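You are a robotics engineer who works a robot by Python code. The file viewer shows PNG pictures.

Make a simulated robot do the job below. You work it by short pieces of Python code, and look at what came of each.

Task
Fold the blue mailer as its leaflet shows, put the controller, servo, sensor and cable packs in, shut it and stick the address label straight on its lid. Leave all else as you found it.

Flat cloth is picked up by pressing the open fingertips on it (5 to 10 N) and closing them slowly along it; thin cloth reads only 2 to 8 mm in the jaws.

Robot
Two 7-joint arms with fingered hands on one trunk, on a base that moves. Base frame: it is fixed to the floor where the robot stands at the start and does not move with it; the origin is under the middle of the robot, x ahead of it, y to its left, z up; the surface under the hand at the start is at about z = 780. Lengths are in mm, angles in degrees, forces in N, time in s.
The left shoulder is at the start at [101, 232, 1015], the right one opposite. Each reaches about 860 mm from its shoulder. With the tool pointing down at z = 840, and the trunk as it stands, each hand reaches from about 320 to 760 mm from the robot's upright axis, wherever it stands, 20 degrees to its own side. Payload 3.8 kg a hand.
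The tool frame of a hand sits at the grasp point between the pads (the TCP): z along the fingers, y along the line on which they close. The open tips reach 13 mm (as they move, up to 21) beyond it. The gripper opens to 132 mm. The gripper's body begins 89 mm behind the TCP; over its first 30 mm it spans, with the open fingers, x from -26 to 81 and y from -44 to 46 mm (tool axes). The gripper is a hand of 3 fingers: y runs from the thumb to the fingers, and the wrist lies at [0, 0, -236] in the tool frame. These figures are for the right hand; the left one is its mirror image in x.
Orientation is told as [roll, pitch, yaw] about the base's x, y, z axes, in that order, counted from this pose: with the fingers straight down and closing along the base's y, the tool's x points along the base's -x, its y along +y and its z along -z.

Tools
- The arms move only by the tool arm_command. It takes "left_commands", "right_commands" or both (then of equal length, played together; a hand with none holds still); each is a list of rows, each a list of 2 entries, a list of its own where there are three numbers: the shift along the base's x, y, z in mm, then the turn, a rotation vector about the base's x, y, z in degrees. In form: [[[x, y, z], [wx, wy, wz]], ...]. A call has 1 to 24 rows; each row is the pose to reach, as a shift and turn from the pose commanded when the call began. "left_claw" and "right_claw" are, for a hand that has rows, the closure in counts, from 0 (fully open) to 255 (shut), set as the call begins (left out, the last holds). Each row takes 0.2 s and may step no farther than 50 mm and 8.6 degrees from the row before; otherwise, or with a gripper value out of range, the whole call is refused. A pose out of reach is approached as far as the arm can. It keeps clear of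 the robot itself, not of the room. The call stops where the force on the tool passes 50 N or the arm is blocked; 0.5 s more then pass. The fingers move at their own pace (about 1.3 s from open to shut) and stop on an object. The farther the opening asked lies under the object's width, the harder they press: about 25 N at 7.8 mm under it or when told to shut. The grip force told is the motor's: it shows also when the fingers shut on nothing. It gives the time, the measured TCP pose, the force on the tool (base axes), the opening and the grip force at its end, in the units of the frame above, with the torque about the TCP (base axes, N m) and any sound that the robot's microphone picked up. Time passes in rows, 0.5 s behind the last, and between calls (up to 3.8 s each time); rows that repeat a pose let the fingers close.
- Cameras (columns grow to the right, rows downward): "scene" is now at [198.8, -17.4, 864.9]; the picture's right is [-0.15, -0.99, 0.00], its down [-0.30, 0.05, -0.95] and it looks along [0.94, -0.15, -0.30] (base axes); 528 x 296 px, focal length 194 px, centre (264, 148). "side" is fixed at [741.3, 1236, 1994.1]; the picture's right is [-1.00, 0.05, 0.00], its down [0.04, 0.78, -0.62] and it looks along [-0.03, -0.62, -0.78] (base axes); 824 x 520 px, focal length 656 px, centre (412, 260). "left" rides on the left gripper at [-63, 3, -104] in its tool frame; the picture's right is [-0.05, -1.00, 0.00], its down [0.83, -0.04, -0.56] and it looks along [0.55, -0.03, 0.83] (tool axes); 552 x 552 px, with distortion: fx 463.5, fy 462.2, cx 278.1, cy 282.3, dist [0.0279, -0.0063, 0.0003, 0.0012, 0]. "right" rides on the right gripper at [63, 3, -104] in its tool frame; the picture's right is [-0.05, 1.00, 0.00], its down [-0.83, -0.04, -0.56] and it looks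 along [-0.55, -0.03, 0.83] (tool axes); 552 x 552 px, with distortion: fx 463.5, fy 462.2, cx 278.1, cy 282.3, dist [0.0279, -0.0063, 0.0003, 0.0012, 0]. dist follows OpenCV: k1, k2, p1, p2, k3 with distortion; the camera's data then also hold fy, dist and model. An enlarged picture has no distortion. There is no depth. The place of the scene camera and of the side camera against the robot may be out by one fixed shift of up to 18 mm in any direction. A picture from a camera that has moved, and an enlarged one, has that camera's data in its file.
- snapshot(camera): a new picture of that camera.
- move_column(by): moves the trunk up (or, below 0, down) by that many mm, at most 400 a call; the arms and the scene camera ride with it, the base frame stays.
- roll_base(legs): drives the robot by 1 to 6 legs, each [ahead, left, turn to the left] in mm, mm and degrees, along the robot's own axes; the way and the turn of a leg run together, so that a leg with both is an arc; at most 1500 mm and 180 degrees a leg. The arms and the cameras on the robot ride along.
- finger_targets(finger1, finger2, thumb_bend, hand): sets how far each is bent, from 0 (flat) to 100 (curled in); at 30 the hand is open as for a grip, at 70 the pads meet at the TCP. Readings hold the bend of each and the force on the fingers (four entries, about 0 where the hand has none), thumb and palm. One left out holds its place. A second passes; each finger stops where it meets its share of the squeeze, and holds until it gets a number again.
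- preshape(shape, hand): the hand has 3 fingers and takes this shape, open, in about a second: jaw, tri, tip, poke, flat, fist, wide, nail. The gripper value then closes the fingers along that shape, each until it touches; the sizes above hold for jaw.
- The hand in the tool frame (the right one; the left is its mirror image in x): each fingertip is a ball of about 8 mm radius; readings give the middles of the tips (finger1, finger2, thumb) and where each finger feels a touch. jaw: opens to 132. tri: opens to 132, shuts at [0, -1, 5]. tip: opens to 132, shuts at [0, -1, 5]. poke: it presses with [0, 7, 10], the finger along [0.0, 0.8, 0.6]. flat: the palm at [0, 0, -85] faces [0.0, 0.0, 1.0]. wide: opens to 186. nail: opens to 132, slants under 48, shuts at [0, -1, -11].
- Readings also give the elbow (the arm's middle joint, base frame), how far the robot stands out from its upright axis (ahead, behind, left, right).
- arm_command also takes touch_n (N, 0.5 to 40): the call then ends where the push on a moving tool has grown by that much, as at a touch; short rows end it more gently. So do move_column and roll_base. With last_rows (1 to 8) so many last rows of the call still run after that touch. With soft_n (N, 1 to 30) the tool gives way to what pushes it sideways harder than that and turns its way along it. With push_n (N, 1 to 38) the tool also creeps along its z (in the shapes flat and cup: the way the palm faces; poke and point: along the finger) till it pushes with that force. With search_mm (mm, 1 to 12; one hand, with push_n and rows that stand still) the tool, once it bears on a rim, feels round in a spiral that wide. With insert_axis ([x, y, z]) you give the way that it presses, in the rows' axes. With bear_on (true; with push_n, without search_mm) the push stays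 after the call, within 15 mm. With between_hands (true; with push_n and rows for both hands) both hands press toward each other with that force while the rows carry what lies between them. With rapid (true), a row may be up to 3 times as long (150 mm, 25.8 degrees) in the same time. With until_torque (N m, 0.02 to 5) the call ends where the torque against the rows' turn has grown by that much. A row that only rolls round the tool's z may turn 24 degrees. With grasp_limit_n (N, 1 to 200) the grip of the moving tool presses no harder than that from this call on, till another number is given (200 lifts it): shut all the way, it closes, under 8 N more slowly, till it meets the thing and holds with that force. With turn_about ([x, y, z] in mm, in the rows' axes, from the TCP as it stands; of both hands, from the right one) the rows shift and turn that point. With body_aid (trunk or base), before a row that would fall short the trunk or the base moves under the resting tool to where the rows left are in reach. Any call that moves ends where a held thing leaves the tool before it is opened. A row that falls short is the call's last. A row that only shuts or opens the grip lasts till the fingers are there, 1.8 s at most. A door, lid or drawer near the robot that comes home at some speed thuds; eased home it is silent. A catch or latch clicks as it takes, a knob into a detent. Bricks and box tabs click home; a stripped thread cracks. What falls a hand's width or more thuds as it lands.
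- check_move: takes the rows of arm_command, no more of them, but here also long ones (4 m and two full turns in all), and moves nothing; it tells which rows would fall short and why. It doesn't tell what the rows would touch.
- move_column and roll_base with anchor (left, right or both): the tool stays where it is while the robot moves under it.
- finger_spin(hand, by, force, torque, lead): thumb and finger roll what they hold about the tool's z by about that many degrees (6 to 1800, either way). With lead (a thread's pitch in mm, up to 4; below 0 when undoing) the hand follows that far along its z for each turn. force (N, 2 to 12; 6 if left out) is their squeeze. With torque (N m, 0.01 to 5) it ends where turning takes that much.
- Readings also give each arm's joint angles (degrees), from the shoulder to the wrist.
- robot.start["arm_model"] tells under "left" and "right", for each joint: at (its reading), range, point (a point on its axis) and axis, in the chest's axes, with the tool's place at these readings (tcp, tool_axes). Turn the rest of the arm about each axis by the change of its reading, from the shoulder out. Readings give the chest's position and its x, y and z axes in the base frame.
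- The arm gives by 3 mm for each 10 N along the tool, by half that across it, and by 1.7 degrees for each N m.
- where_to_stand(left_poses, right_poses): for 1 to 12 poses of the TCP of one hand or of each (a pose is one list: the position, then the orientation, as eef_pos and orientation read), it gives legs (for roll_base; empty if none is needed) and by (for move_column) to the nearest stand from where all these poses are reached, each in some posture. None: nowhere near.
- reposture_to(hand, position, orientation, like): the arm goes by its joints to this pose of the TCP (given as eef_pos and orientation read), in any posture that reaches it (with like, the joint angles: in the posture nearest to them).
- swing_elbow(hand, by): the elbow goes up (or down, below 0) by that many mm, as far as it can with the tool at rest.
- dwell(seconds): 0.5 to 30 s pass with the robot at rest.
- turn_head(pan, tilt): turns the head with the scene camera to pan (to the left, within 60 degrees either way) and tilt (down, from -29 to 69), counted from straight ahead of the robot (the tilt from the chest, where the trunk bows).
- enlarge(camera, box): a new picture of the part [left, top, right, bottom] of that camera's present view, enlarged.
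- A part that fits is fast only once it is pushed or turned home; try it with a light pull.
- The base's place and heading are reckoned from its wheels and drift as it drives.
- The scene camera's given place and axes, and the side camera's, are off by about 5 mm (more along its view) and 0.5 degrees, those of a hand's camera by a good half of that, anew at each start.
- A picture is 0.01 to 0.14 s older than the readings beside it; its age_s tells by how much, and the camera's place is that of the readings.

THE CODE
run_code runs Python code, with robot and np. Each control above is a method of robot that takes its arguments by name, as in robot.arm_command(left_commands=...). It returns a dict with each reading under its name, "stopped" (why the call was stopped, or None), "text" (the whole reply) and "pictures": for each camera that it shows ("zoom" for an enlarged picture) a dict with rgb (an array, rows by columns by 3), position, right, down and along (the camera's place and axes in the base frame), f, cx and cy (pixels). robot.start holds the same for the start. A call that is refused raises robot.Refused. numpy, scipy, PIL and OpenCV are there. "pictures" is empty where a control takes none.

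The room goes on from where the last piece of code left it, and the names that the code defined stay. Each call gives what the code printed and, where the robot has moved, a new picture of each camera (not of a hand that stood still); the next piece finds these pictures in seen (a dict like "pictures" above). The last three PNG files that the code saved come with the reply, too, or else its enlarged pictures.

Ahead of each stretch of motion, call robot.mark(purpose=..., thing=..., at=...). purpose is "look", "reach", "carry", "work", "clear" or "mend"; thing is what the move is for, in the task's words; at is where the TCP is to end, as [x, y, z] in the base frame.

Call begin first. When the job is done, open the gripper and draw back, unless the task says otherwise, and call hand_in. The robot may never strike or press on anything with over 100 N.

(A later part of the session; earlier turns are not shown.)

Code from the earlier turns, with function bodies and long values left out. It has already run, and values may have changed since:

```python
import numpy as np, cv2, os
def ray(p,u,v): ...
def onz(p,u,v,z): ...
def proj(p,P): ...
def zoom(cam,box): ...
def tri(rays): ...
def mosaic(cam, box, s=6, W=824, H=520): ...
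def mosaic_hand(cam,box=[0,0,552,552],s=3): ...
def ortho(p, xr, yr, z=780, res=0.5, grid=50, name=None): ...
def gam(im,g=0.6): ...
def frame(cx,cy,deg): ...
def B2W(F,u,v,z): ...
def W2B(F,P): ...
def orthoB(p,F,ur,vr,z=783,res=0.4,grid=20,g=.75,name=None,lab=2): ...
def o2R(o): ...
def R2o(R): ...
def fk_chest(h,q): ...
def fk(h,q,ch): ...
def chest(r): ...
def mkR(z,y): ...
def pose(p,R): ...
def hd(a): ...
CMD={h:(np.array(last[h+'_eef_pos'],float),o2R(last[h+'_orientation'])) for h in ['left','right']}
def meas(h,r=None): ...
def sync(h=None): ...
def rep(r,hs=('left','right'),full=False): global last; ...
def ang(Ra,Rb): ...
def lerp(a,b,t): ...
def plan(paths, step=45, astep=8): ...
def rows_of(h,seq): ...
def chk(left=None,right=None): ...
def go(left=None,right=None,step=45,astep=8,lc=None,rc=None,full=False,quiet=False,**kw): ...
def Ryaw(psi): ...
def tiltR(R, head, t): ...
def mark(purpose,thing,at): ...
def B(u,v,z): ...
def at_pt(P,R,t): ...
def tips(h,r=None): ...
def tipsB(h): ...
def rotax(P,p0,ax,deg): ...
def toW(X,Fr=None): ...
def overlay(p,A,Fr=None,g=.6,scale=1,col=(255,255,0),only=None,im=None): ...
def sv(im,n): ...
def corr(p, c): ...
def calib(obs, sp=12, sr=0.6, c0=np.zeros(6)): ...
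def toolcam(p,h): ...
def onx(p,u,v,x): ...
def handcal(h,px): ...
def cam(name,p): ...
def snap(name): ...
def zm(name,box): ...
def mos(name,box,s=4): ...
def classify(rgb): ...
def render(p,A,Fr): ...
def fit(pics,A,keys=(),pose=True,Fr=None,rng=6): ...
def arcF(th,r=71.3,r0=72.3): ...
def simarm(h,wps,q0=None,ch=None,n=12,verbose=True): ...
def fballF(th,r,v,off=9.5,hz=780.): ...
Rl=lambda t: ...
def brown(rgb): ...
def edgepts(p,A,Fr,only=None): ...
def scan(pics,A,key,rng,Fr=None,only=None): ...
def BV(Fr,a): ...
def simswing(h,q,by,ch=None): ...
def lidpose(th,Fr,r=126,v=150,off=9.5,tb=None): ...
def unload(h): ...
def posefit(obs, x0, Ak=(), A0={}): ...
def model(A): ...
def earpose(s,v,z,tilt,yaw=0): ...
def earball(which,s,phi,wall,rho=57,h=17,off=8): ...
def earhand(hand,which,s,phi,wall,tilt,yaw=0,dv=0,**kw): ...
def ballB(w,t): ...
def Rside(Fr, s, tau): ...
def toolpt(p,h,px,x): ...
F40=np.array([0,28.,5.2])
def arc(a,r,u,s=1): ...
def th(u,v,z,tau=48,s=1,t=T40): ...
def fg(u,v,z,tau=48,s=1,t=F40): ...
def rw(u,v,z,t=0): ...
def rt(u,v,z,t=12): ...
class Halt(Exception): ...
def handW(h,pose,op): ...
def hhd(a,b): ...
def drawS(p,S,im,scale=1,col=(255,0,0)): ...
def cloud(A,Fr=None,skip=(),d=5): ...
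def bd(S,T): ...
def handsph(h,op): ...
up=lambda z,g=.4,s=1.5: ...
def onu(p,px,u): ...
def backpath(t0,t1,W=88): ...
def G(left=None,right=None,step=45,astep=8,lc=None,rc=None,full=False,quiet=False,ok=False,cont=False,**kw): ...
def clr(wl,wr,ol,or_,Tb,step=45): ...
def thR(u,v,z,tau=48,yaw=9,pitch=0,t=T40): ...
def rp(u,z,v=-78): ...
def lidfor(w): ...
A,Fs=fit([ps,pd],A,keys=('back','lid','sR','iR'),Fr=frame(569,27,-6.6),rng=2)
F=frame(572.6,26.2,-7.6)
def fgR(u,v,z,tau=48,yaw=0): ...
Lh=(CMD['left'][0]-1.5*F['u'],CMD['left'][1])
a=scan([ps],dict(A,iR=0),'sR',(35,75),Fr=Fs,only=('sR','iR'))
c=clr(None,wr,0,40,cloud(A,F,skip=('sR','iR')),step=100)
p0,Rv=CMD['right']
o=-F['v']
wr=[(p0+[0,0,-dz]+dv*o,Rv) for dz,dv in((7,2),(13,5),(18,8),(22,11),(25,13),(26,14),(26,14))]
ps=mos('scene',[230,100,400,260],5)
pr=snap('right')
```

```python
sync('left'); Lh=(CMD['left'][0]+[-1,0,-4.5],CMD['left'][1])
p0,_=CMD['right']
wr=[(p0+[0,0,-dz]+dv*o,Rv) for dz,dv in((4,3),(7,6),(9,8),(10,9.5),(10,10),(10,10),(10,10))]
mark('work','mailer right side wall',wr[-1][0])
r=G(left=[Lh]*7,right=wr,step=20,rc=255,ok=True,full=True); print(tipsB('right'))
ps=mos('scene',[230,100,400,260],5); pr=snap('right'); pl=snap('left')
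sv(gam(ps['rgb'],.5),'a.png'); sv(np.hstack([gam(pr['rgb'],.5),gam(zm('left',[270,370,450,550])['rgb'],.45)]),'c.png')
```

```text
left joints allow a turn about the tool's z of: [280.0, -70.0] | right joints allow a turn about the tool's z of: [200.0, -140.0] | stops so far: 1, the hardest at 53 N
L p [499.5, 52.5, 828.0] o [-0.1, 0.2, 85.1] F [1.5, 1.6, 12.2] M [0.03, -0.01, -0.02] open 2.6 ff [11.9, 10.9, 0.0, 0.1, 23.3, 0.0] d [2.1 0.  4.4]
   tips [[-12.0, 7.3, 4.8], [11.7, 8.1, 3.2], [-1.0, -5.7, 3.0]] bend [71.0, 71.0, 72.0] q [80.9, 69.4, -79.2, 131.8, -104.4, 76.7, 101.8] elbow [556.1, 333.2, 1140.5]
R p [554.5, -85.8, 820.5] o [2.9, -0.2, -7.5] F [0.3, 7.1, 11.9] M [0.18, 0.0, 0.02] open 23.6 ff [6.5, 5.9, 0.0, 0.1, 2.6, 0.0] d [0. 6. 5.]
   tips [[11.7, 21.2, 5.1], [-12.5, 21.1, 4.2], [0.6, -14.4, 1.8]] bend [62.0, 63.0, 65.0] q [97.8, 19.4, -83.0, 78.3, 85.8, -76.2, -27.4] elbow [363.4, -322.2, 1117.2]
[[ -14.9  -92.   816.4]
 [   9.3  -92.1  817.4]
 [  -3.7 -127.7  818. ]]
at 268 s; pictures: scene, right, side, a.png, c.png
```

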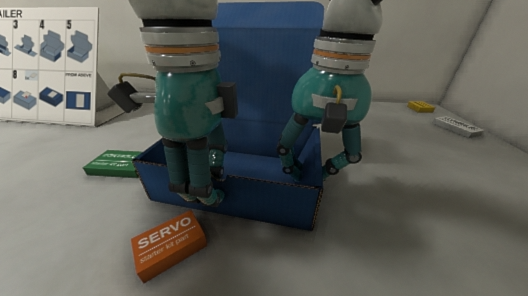

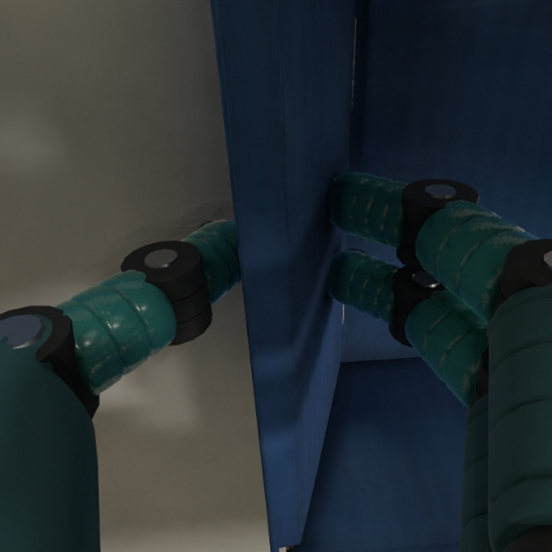

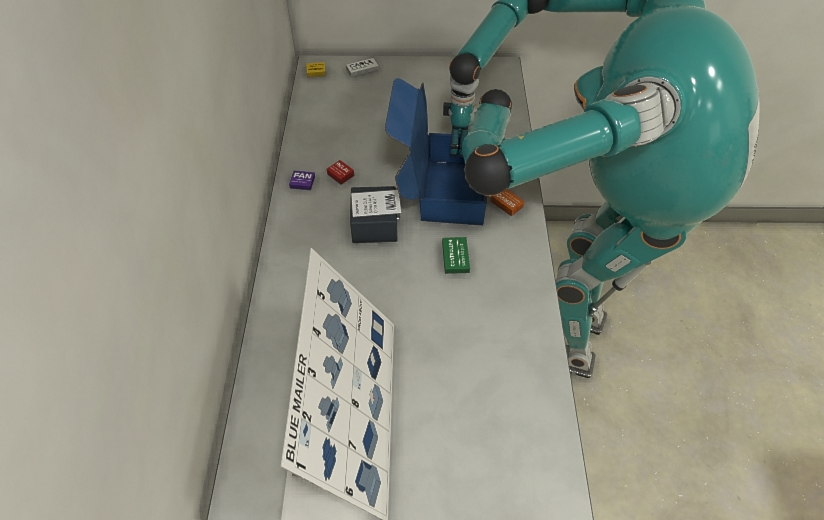

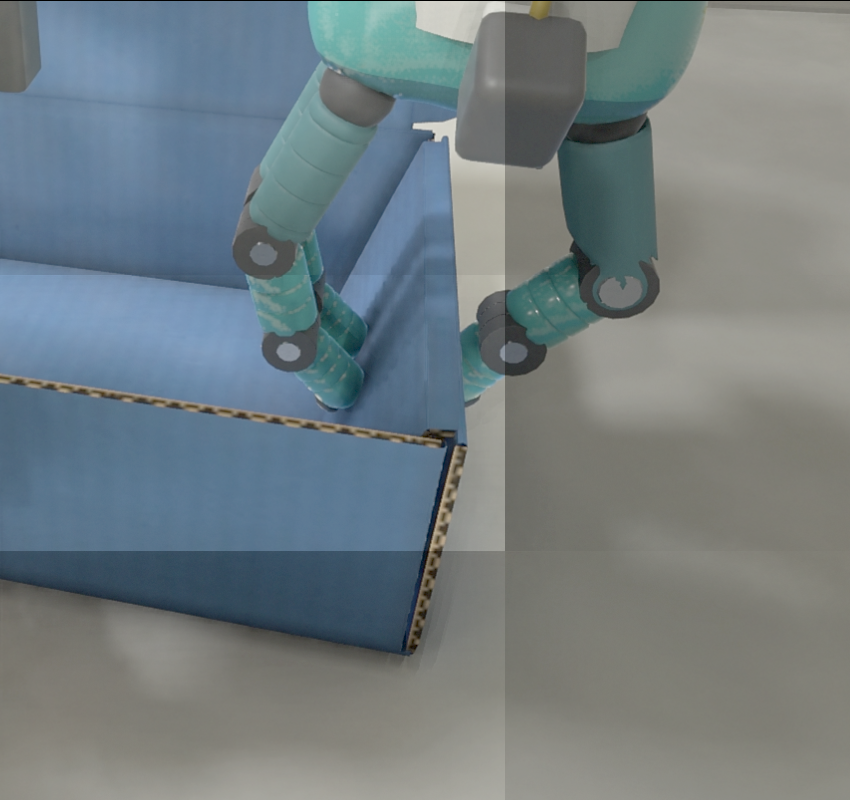

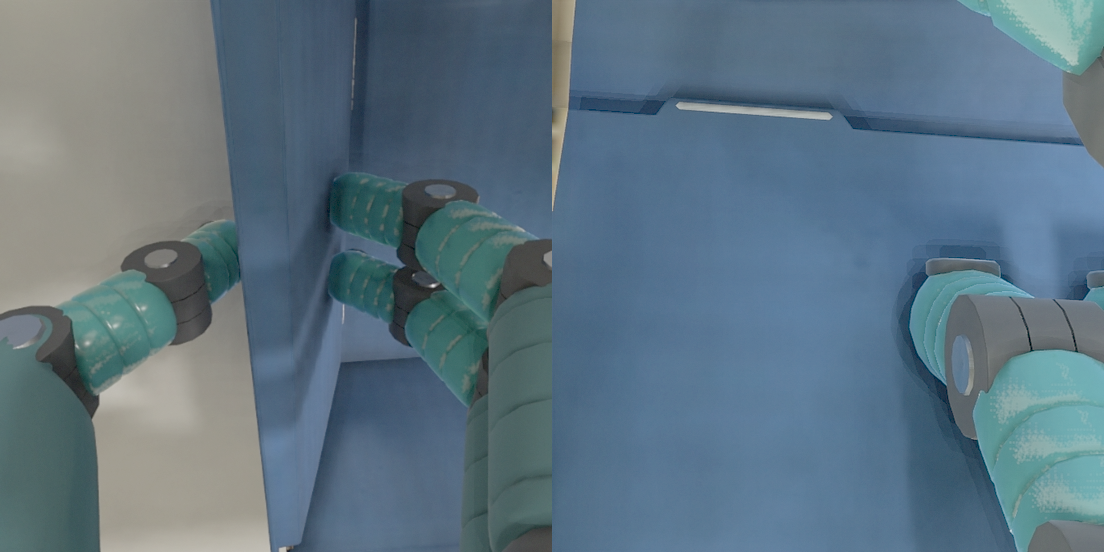

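```python
p0,_=CMD['right']
wr=[(p0+[0,0,5],Rv),(p0+[0,0,6],Rv),(p0+[0,0,6],Rv),(p0+[0,0,6],Rv),(p0+[0,0,6],Rv)]
mark('work','mailer right side wall',wr[-1][0])
r=G(right=wr,step=20,rc=255,grasp_limit_n=14,ok=True,full=True); print(tipsB('right'))
ps=mos('scene',[230,100,400,260],5); pr=snap('right'); pl=snap('left')
sv(gam(ps['rgb'],.5),'a.png'); sv(np.hstack([gam(pr['rgb'],.5),gam(zm('left',[270,370,450,550])['rgb'],.45)]),'c.png')
```

```text
right joints allow a turn about the tool's z of: [200.0, -140.0] | stops so far: 1, the hardest at 53 N
L p [500.2, 50.8, 827.8] o [-0.2, 0.4, 85.0] F [0.1, -2.9, 8.8] M [0.02, 0.01, -0.01] open 2.6 ff [11.4, 11.3, 0.0, 0.0, 22.7, 0.0] d [ 2.8 -1.7  4.2]
   tips [[-12.0, 7.3, 4.8], [11.7, 8.1, 3.2], [-1.0, -5.7, 3.0]] bend [71.0, 70.0, 72.0] q [80.9, 69.3, -79.2, 131.9, -104.5, 76.6, 101.8] elbow [556.8, 338.0, 1138.1]
R p [554.0, -88.3, 820.0] o [2.5, 0.0, -7.8] F [0.7, 5.1, 1.4] M [0.06, -0.03, 0.01] open 21.7 ff [6.8, 6.2, 0.0, 0.1, 7.8, 0.0] d [-0.5  3.5 -1.5]
   tips [[12.2, 20.2, 5.2], [-12.2, 19.8, 4.3], [0.5, -13.5, 2.6]] bend [63.0, 63.0, 65.0] q [98.0, 19.6, -83.0, 78.9, 85.8, -76.6, -26.9] elbow [359.5, -323.8, 1116.3]
[[ -15.4  -95.5  815.7]
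 [   9.   -96.   816.6]
 [  -3.8 -129.3  816.8]]
at 269 s; pictures: scene, side, a.png, c.png
```

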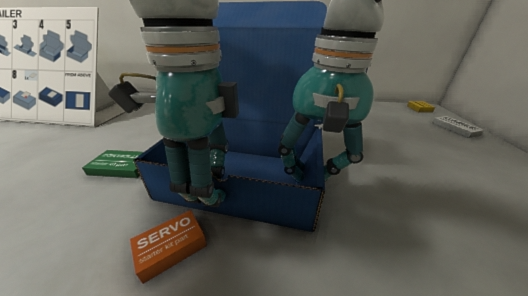

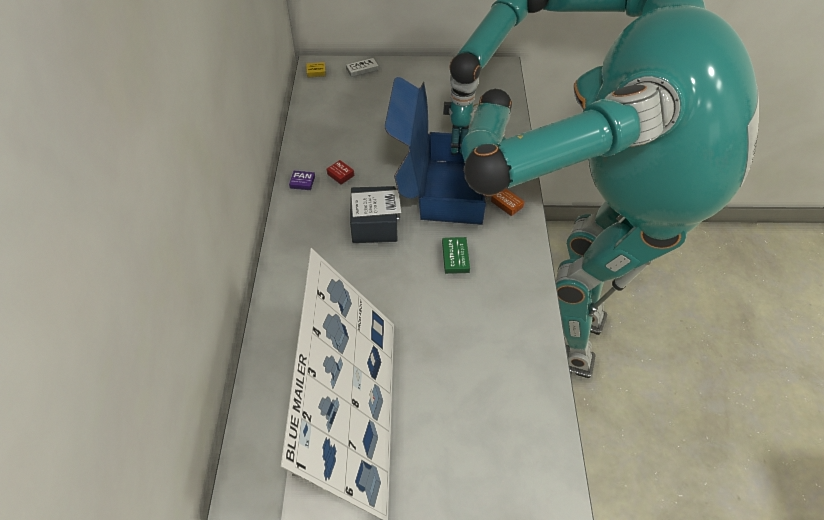

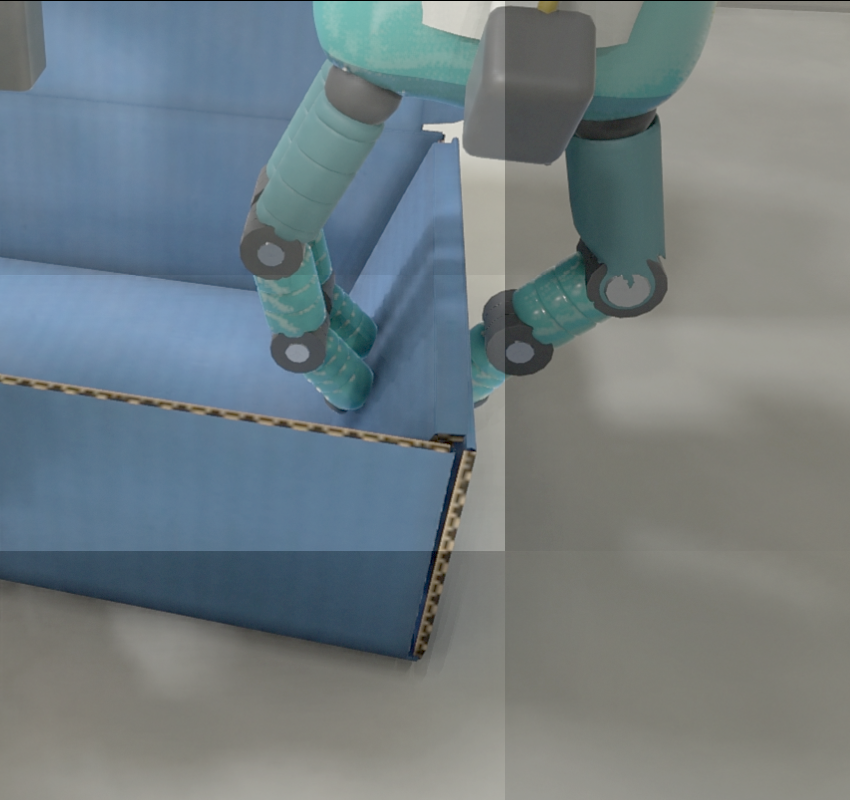

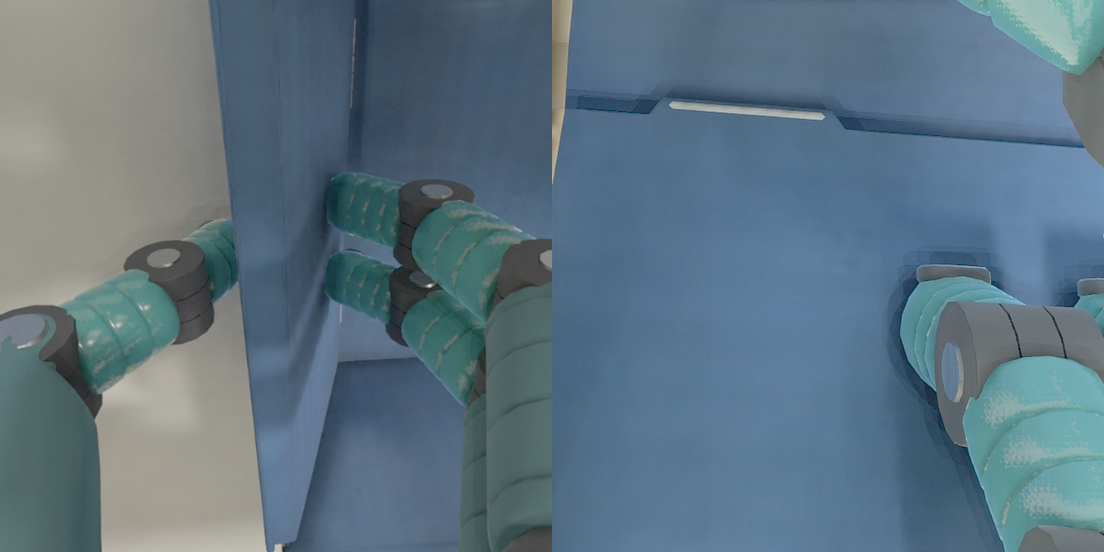

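```python
p0,_=CMD['right']
wr=[(p0+[0,0,2],Rv),(p0+[0,0,3],Rv),(p0+[0,0,3],Rv),(p0+[0,0,3],Rv)]
mark('work','mailer right side wall',wr[-1][0])
r=G(right=wr,step=20,rc=255,grasp_limit_n=26,ok=True,full=True); print(tipsB('right'))
ps=mos('scene',[230,100,400,260],5); pr=snap('right'); pl=snap('left')
sv(gam(ps['rgb'],.5),'a.png'); sv(np.hstack([gam(pr['rgb'],.5),gam(zm('left',[270,370,450,550])['rgb'],.45)]),'c.png')
```

```text
right joints allow a turn about the tool's z of: [200.0, -140.0] | stops so far: 1, the hardest at 53 N
L p [497.3, 50.5, 828.3] o [-0.1, 0.5, 85.0] F [-1.6, -3.3, 9.2] M [0.0, 0.02, -0.03] open 2.6 ff [11.5, 11.6, 0.0, 0.0, 22.0, 0.0] d [-0.1 -2.   4.7]
   tips [[-12.0, 7.3, 4.8], [12.9, 8.6, 2.2], [-1.0, -5.7, 3.0]] bend [71.0, 70.0, 72.0] q [80.9, 69.2, -79.2, 131.9, -104.5, 76.6, 101.9] elbow [557.4, 336.0, 1138.0]
R p [552.3, -89.4, 822.2] o [2.5, 0.1, -7.9] F [0.1, 5.2, 0.3] M [0.09, -0.07, -0.03] open 21.1 ff [10.5, 11.4, 0.0, 0.0, 17.8, 0.0] d [-2.2  2.4 -2.3]
   tips [[12.3, 19.9, 4.7], [-11.4, 19.4, 4.1], [0.8, -14.6, 2.6]] bend [64.0, 64.0, 65.0] q [98.1, 19.8, -82.9, 79.2, 85.8, -76.8, -26.7] elbow [362.5, -322.2, 1119.0]
[[ -17.   -97.1  818.4]
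 [   6.7  -97.8  818.9]
 [  -5.7 -131.7  819. ]]
at 270 s; pictures: scene, side, a.png, c.png
```

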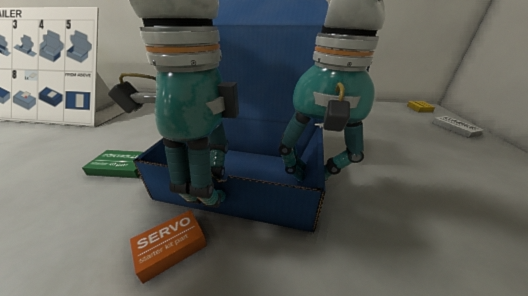

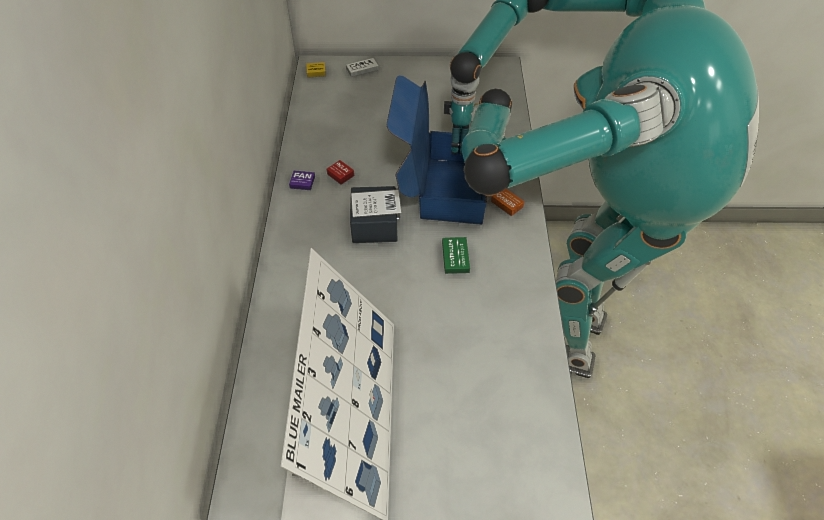

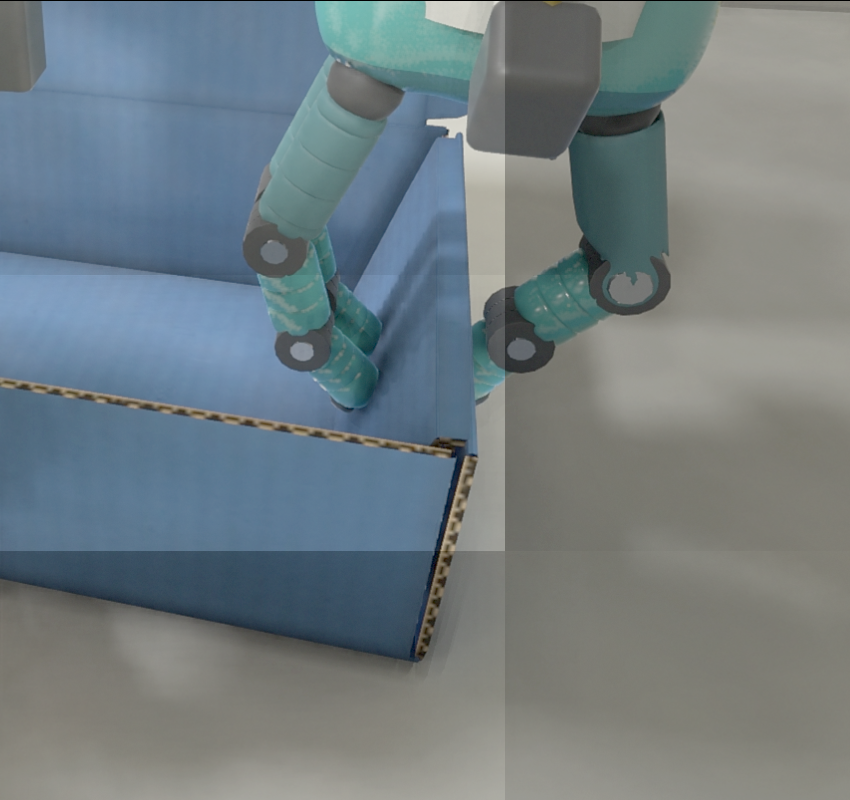

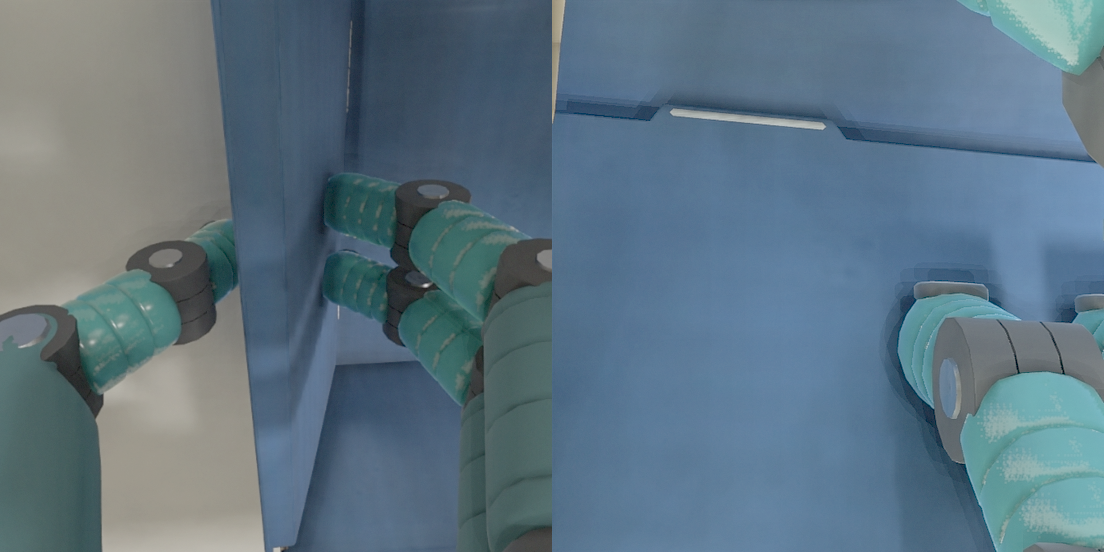

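```python
pm,_=meas('right'); vb=W2B(F,pm); print(vb)
Rv=Rside(F,-1,3)
Pl=(B(-3,-109.5,799.5),Rv)
mark('work','mailer right side wall',Pl[0])
G(right=[(B(-3,-112,820),Rv),(B(-3,-111,812),Rv),Pl],rc=186,step=12,cont=True,quiet=True); print(tipsB('right'))
wr=[(Pl[0]+dv*o+[0,0,dz],Rv) for dv,dz in((2,0),(4,0.5),(6,1),(8,1.5),(9,2),(9,2),(9,2))]
r=G(right=wr,step=20,rc=255,ok=True,full=True); print(tipsB('right'))
ps=mos('scene',[230,100,400,260],5); pr=snap('right'); pl=snap('left')
sv(gam(ps['rgb'],.5),'a.png'); sv(np.hstack([gam(pr['rgb'],.5),gam(zm('left',[270,370,450,550])['rgb'],.45)]),'c.png')
```

```text
[  -4.83283675 -117.26932118  822.2       ]
right joints allow a turn about the tool's z of: [200.0, -140.0] | stops so far: 1, the hardest at 53 N
R p [554.2, -81.3, 797.9] o [3.0, 0.0, -7.7] F [-0.1, 0.6, 0.7] M [0.0, -0.06, 0.0] open 42.3 ff [0.3, 0.4, 0.1, 0.1, 0.0, 0.0] d [-0.9  0.6 -1.6]
[[ -16.   -78.1  795.5]
 [   7.9  -78.5  795.2]
 [  -4.7 -137.1  792.5]]
right joints allow a turn about the tool's z of: [200.0, -140.0] | stops so far: 1, the hardest at 53 N
L p [498.2, 49.7, 828.4] o [-0.2, 0.3, 85.1] F [-2.5, 0.9, 10.0] M [-0.02, -0.01, -0.01] open 2.4 ff [12.6, 11.3, 0.0, 0.0, 22.5, 0.0] d [ 0.8 -2.8  4.8]
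   tips [[-12.0, 7.3, 4.8], [12.6, 9.3, 2.9], [-1.0, -5.7, 3.0]] bend [71.0, 70.0, 72.0] q [80.9, 69.3, -79.2, 132.0, -104.5, 76.6, 101.9] elbow [558.0, 336.7, 1139.4]
R p [553.6, -92.2, 799.2] o [2.9, -0.1, -7.9] F [0.2, -2.6, -2.6] M [-0.01, -0.02, 0.0] open 17.8 ff [6.9, 6.6, 0.0, 0.0, 15.9, 0.1] d [-0.4 -1.3 -2.3]
   tips [[11.6, 14.6, 3.4], [-12.0, 13.8, 3.2], [0.2, -8.6, 0.3]] bend [67.0, 67.0, 67.0] q [95.6, 19.1, -83.6, 77.4, 84.0, -75.0, -28.0] elbow [359.1, -317.2, 1104.0]
[[ -14.7 -105.1  796.5]
 [   8.9 -106.   796.7]
 [  -3.4 -128.4  798.5]]
at 273 s; pictures: scene, right, side, a.png, c.png
```

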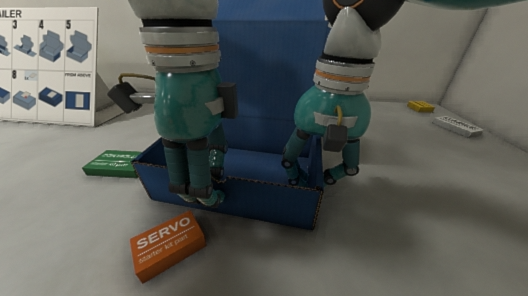

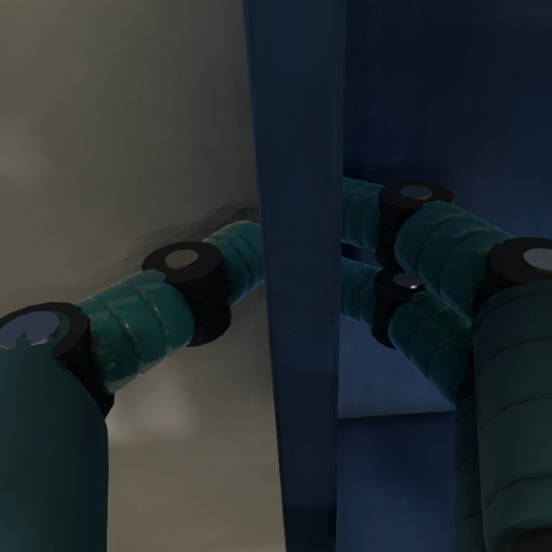

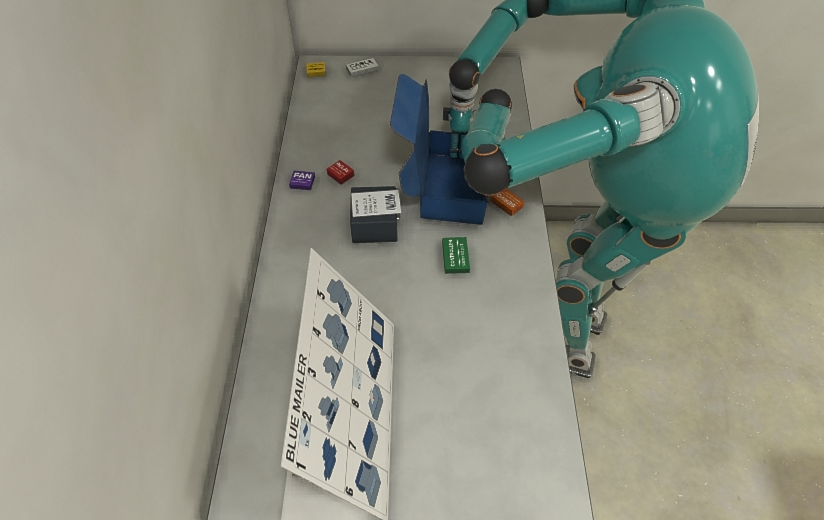

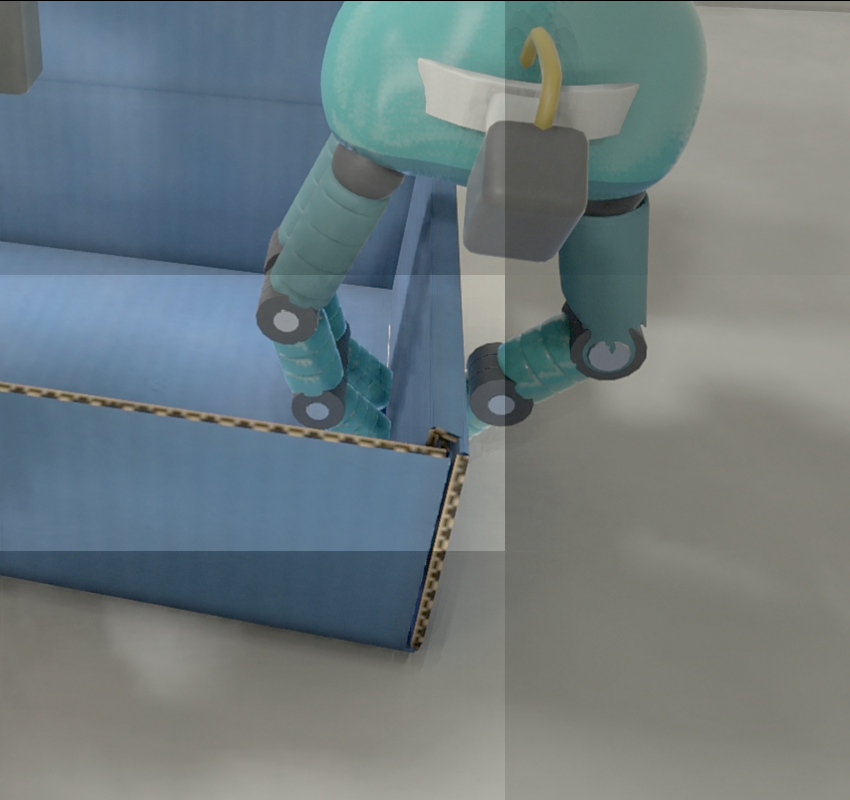

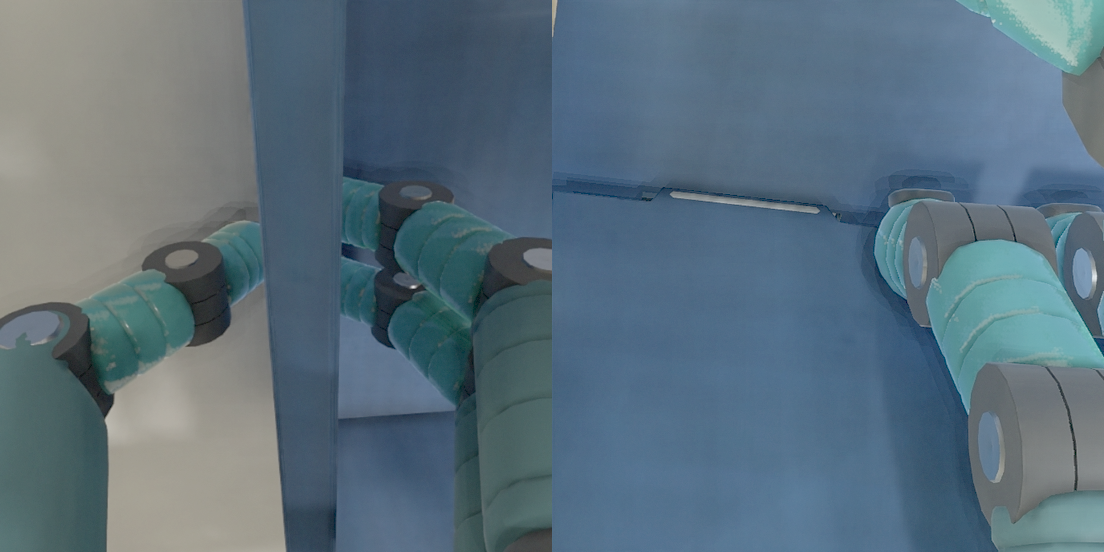

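```python
p0,_=CMD['right']
wr=[(p0+1.5*o+[0,0,-1],Rv),(p0+3*o+[0,0,-2],Rv),(p0+3*o+[0,0,-2],Rv),(p0+3*o+[0,0,-2],Rv)]
mark('work','mailer right side wall',wr[-1][0])
r=G(right=wr,step=20,rc=255,ok=True,full=True); print(tipsB('right'))
ps=mos('scene',[230,100,400,260],5); pr=snap('right'); pl=snap('left')
sv(gam(ps['rgb'],.5),'a.png'); sv(np.hstack([gam(pr['rgb'],.5),gam(zm('left',[280,400,400,520])['rgb'],.45)]),'c.png')
```

```text
right joints allow a turn about the tool's z of: [200.0, -140.0] | stops so far: 1, the hardest at 53 N
L p [497.7, 51.5, 827.9] o [-0.2, 0.3, 85.1] F [-0.8, 0.8, 9.8] M [0.04, 0.07, 0.01] open 2.4 ff [12.4, 11.1, 0.1, 0.1, 23.1, 0.0] d [ 0.3 -1.   4.3]
   tips [[-12.0, 7.3, 4.8], [12.6, 8.4, 2.3], [-1.0, -5.7, 3.0]] bend [71.0, 70.0, 72.0] q [80.9, 69.3, -79.2, 131.9, -104.5, 76.6, 101.8] elbow [554.0, 336.6, 1139.1]
R p [554.3, -93.7, 797.8] o [3.0, 0.0, -7.7] F [2.2, 1.1, -0.5] M [0.04, -0.01, -0.03] open 12.3 ff [9.8, 8.8, 0.1, 0.0, 17.4, 0.0] d [ 0.7  0.1 -1.7]
   tips [[12.0, 13.4, 4.2], [-11.9, 13.9, 4.8], [0.4, -7.6, 2.2]] bend [67.0, 67.0, 69.0] q [95.4, 19.4, -83.5, 77.6, 84.0, -74.9, -28.1] elbow [358.5, -325.1, 1103.3]
[[ -14.3 -107.6  794.3]
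 [   9.6 -107.2  793.7]
 [  -2.7 -128.7  795.2]]
at 274 s; pictures: scene, right, side, a.png, c.png
```

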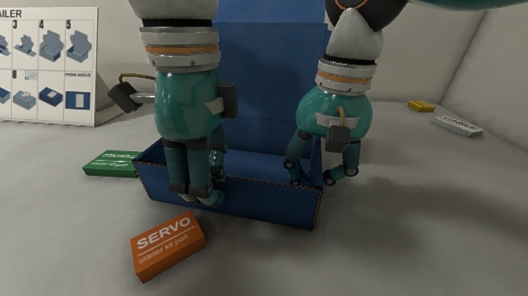

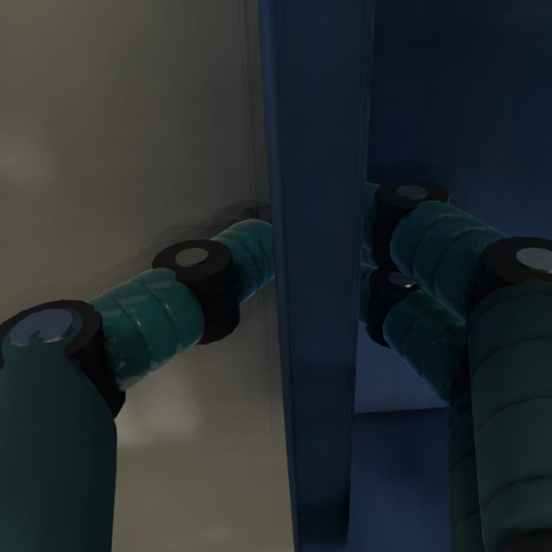

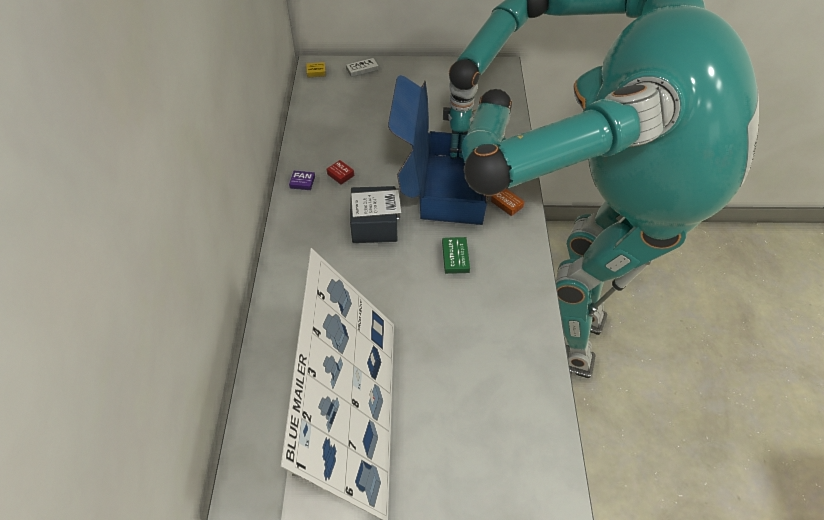

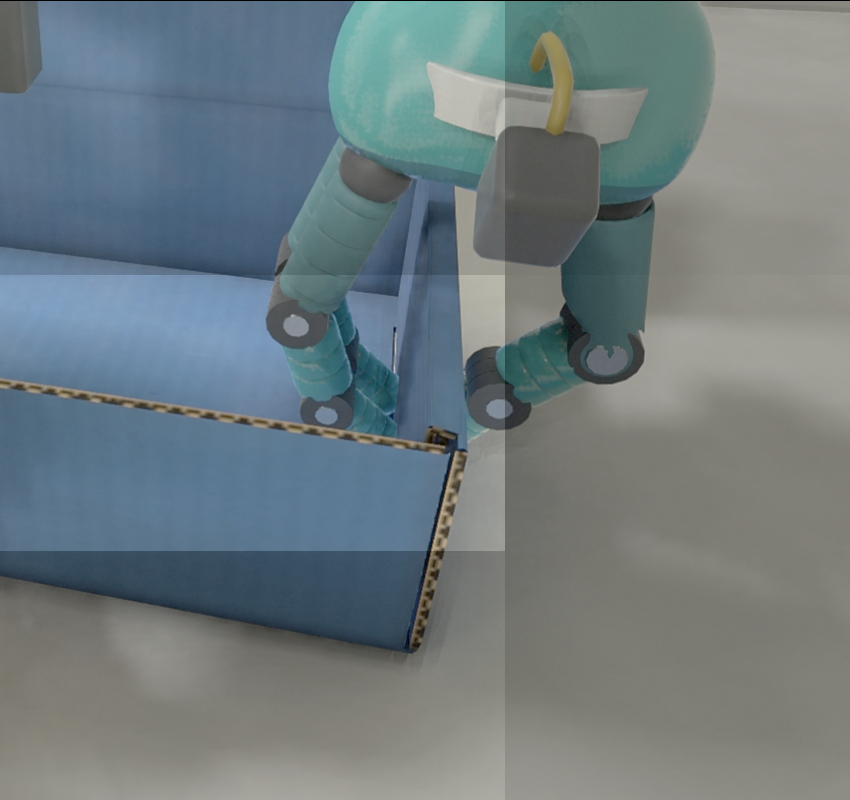

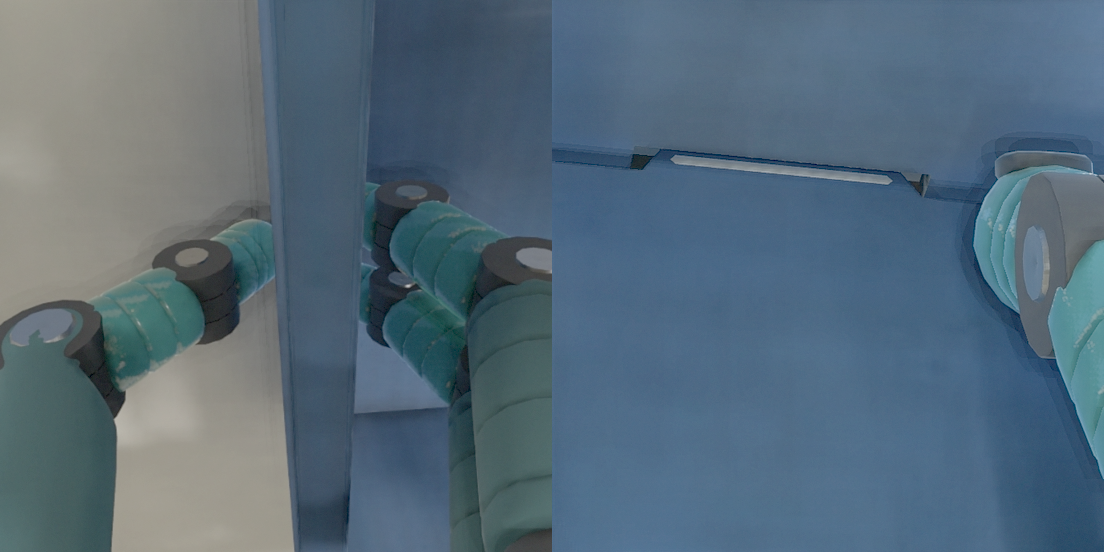

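```python
p0,_=CMD['right']
wr=[(p0+[0,0,-2],Rv),(p0+[0,0,-3],Rv),(p0+[0,0,-3],Rv)]
mark('work','mailer right side wall',wr[-1][0])
r=G(right=wr,step=20,rc=255,grasp_limit_n=5,ok=True,full=True); print(tipsB('right'))
ps=mos('scene',[270,140,350,210],6)
sv(gam(ps['rgb'],.5),'a.png'); sv(gam(zm('left',[280,400,400,520])['rgb'],.45),'c.png')
```

```text
['heard: click, click']
right joints allow a turn about the tool's z of: [200.0, -140.0] | heard: click, click | stops so far: 1, the hardest at 53 N
L p [499.6, 51.7, 828.2] o [-0.2, 0.3, 85.1] F [1.7, -0.3, 10.7] M [-0.02, 0.07, 0.02] open 2.4 ff [11.9, 10.8, 0.0, 0.0, 24.1, 0.0] d [ 2.2 -0.8  4.6]
   tips [[-12.0, 7.3, 4.8], [12.6, 8.4, 2.3], [-1.0, -5.7, 3.0]] bend [71.0, 70.0, 72.0] q [80.9, 69.3, -79.2, 131.8, -104.5, 76.6, 101.7] elbow [554.0, 336.6, 1139.1]
R p [553.5, -93.2, 795.0] o [3.0, 0.1, -7.7] F [0.9, 1.4, 3.5] M [0.01, 0.05, -0.03] open 12.1 ff [3.2, 1.4, 0.1, 0.0, 2.3, 0.0] d [-0.1  0.6 -1.5]
   tips [[12.3, 15.8, 3.8], [-12.6, 15.3, 4.3], [-0.7, -7.6, 3.0]] bend [66.0, 66.0, 69.0] q [95.2, 19.3, -83.6, 77.4, 83.9, -74.8, -28.3] elbow [359.4, -325.8, 1100.2]
[[ -15.4 -104.9  792.1]
 [   9.5 -105.4  791.5]
 [  -2.5 -128.3  791.6]]
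at 275 s; pictures: scene, side, a.png, c.png
```

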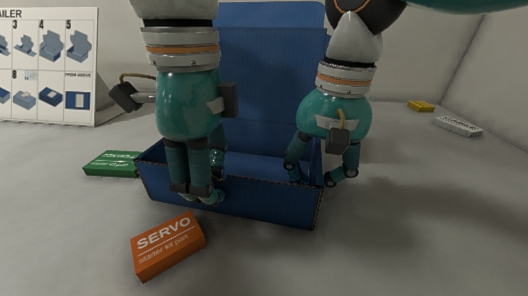

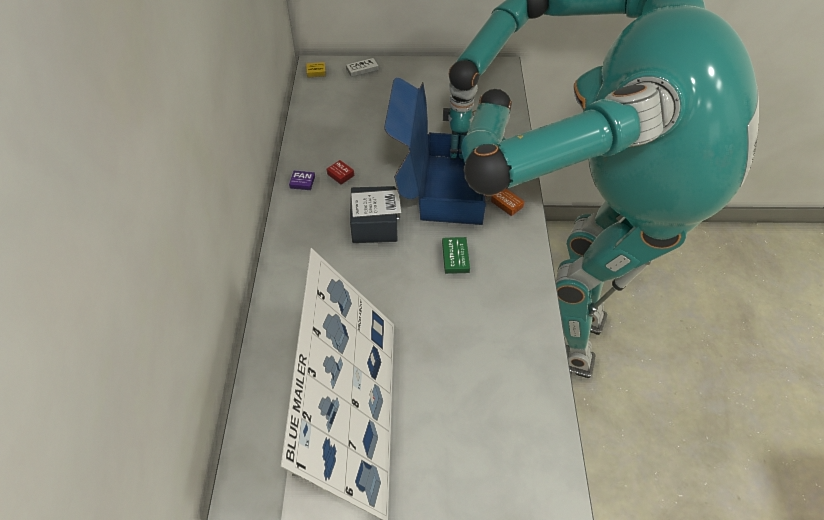

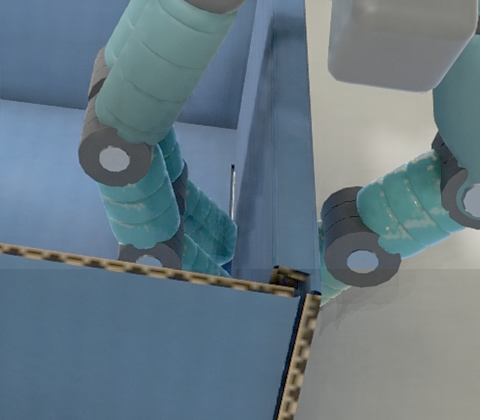

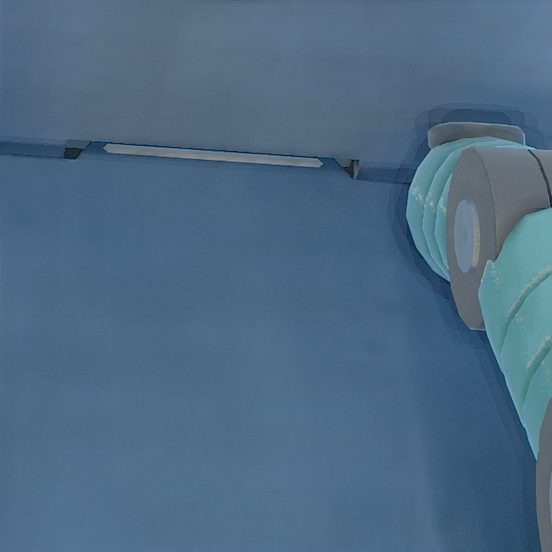

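```python
import inspect
A['sR']=90;A['iR']=180;A['beR']=90
sd=mos('side',[150,100,824,480],3)
print(sd['rgb'].shape)
sv(gam(sd['rgb'],.7),'a.png')
sc=mos('scene',[0,0,528,296],3)
sv(gam(sc['rgb'],.6),'b.png')
l=snap('left');r=snap('right')
sv(np.hstack([up(l,.6,1.3),up(r,.6,1.3)]),'c.png')
```

```text
(1140, 2022, 3)
at 275 s; pictures: b.png, c.png
```

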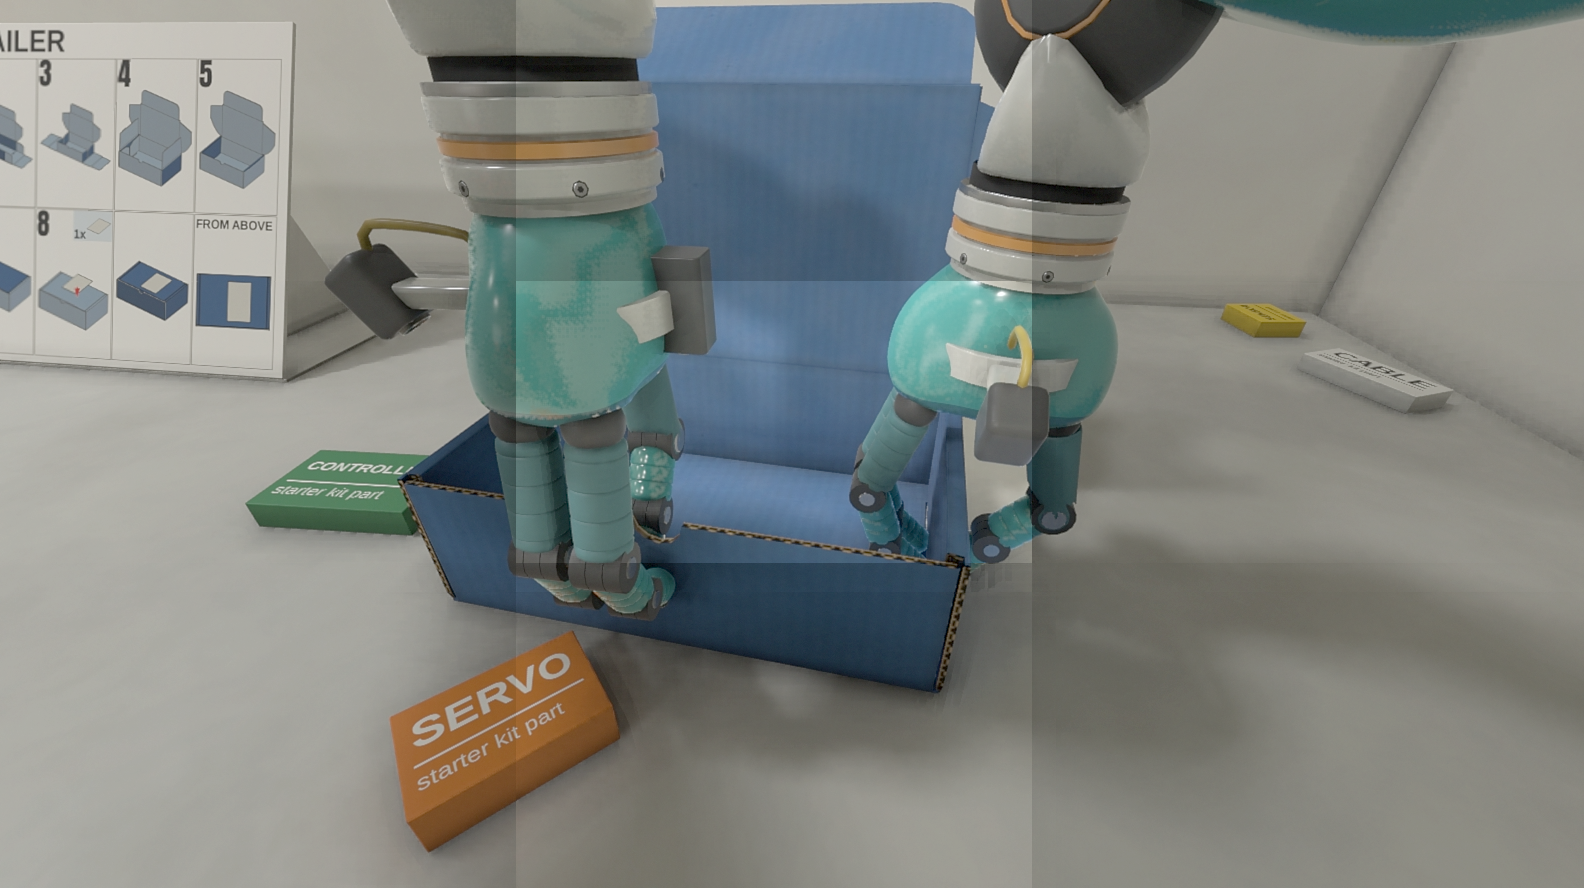

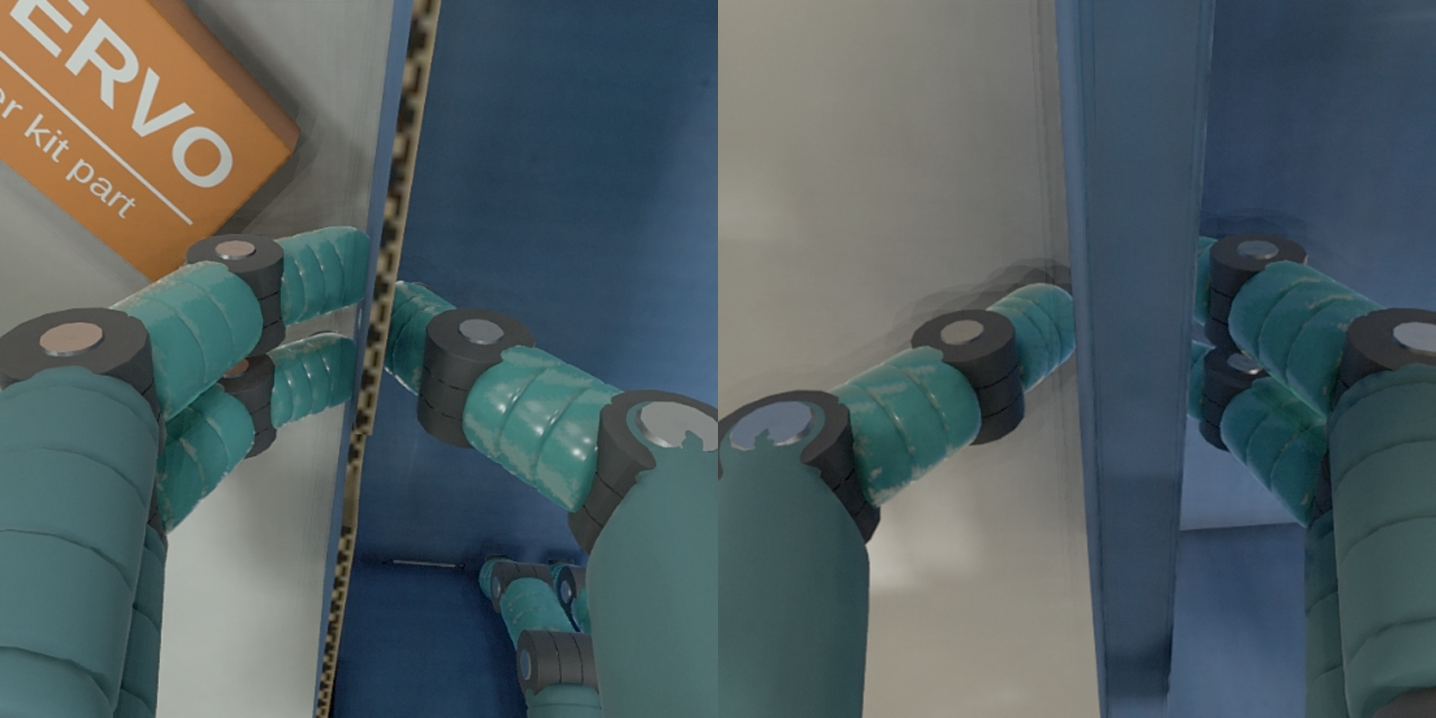

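```python
sv(gam(sd['rgb'],.7),'a.png')
```

```text
at 275 s; pictures: none, as the robot has not moved
```

```python
sv(cv2.resize(gam(sd['rgb'],.7),None,fx=.75,fy=.75,interpolation=cv2.INTER_AREA),'a1.png')
```

```text
at 275 s; pictures: a1.png
```

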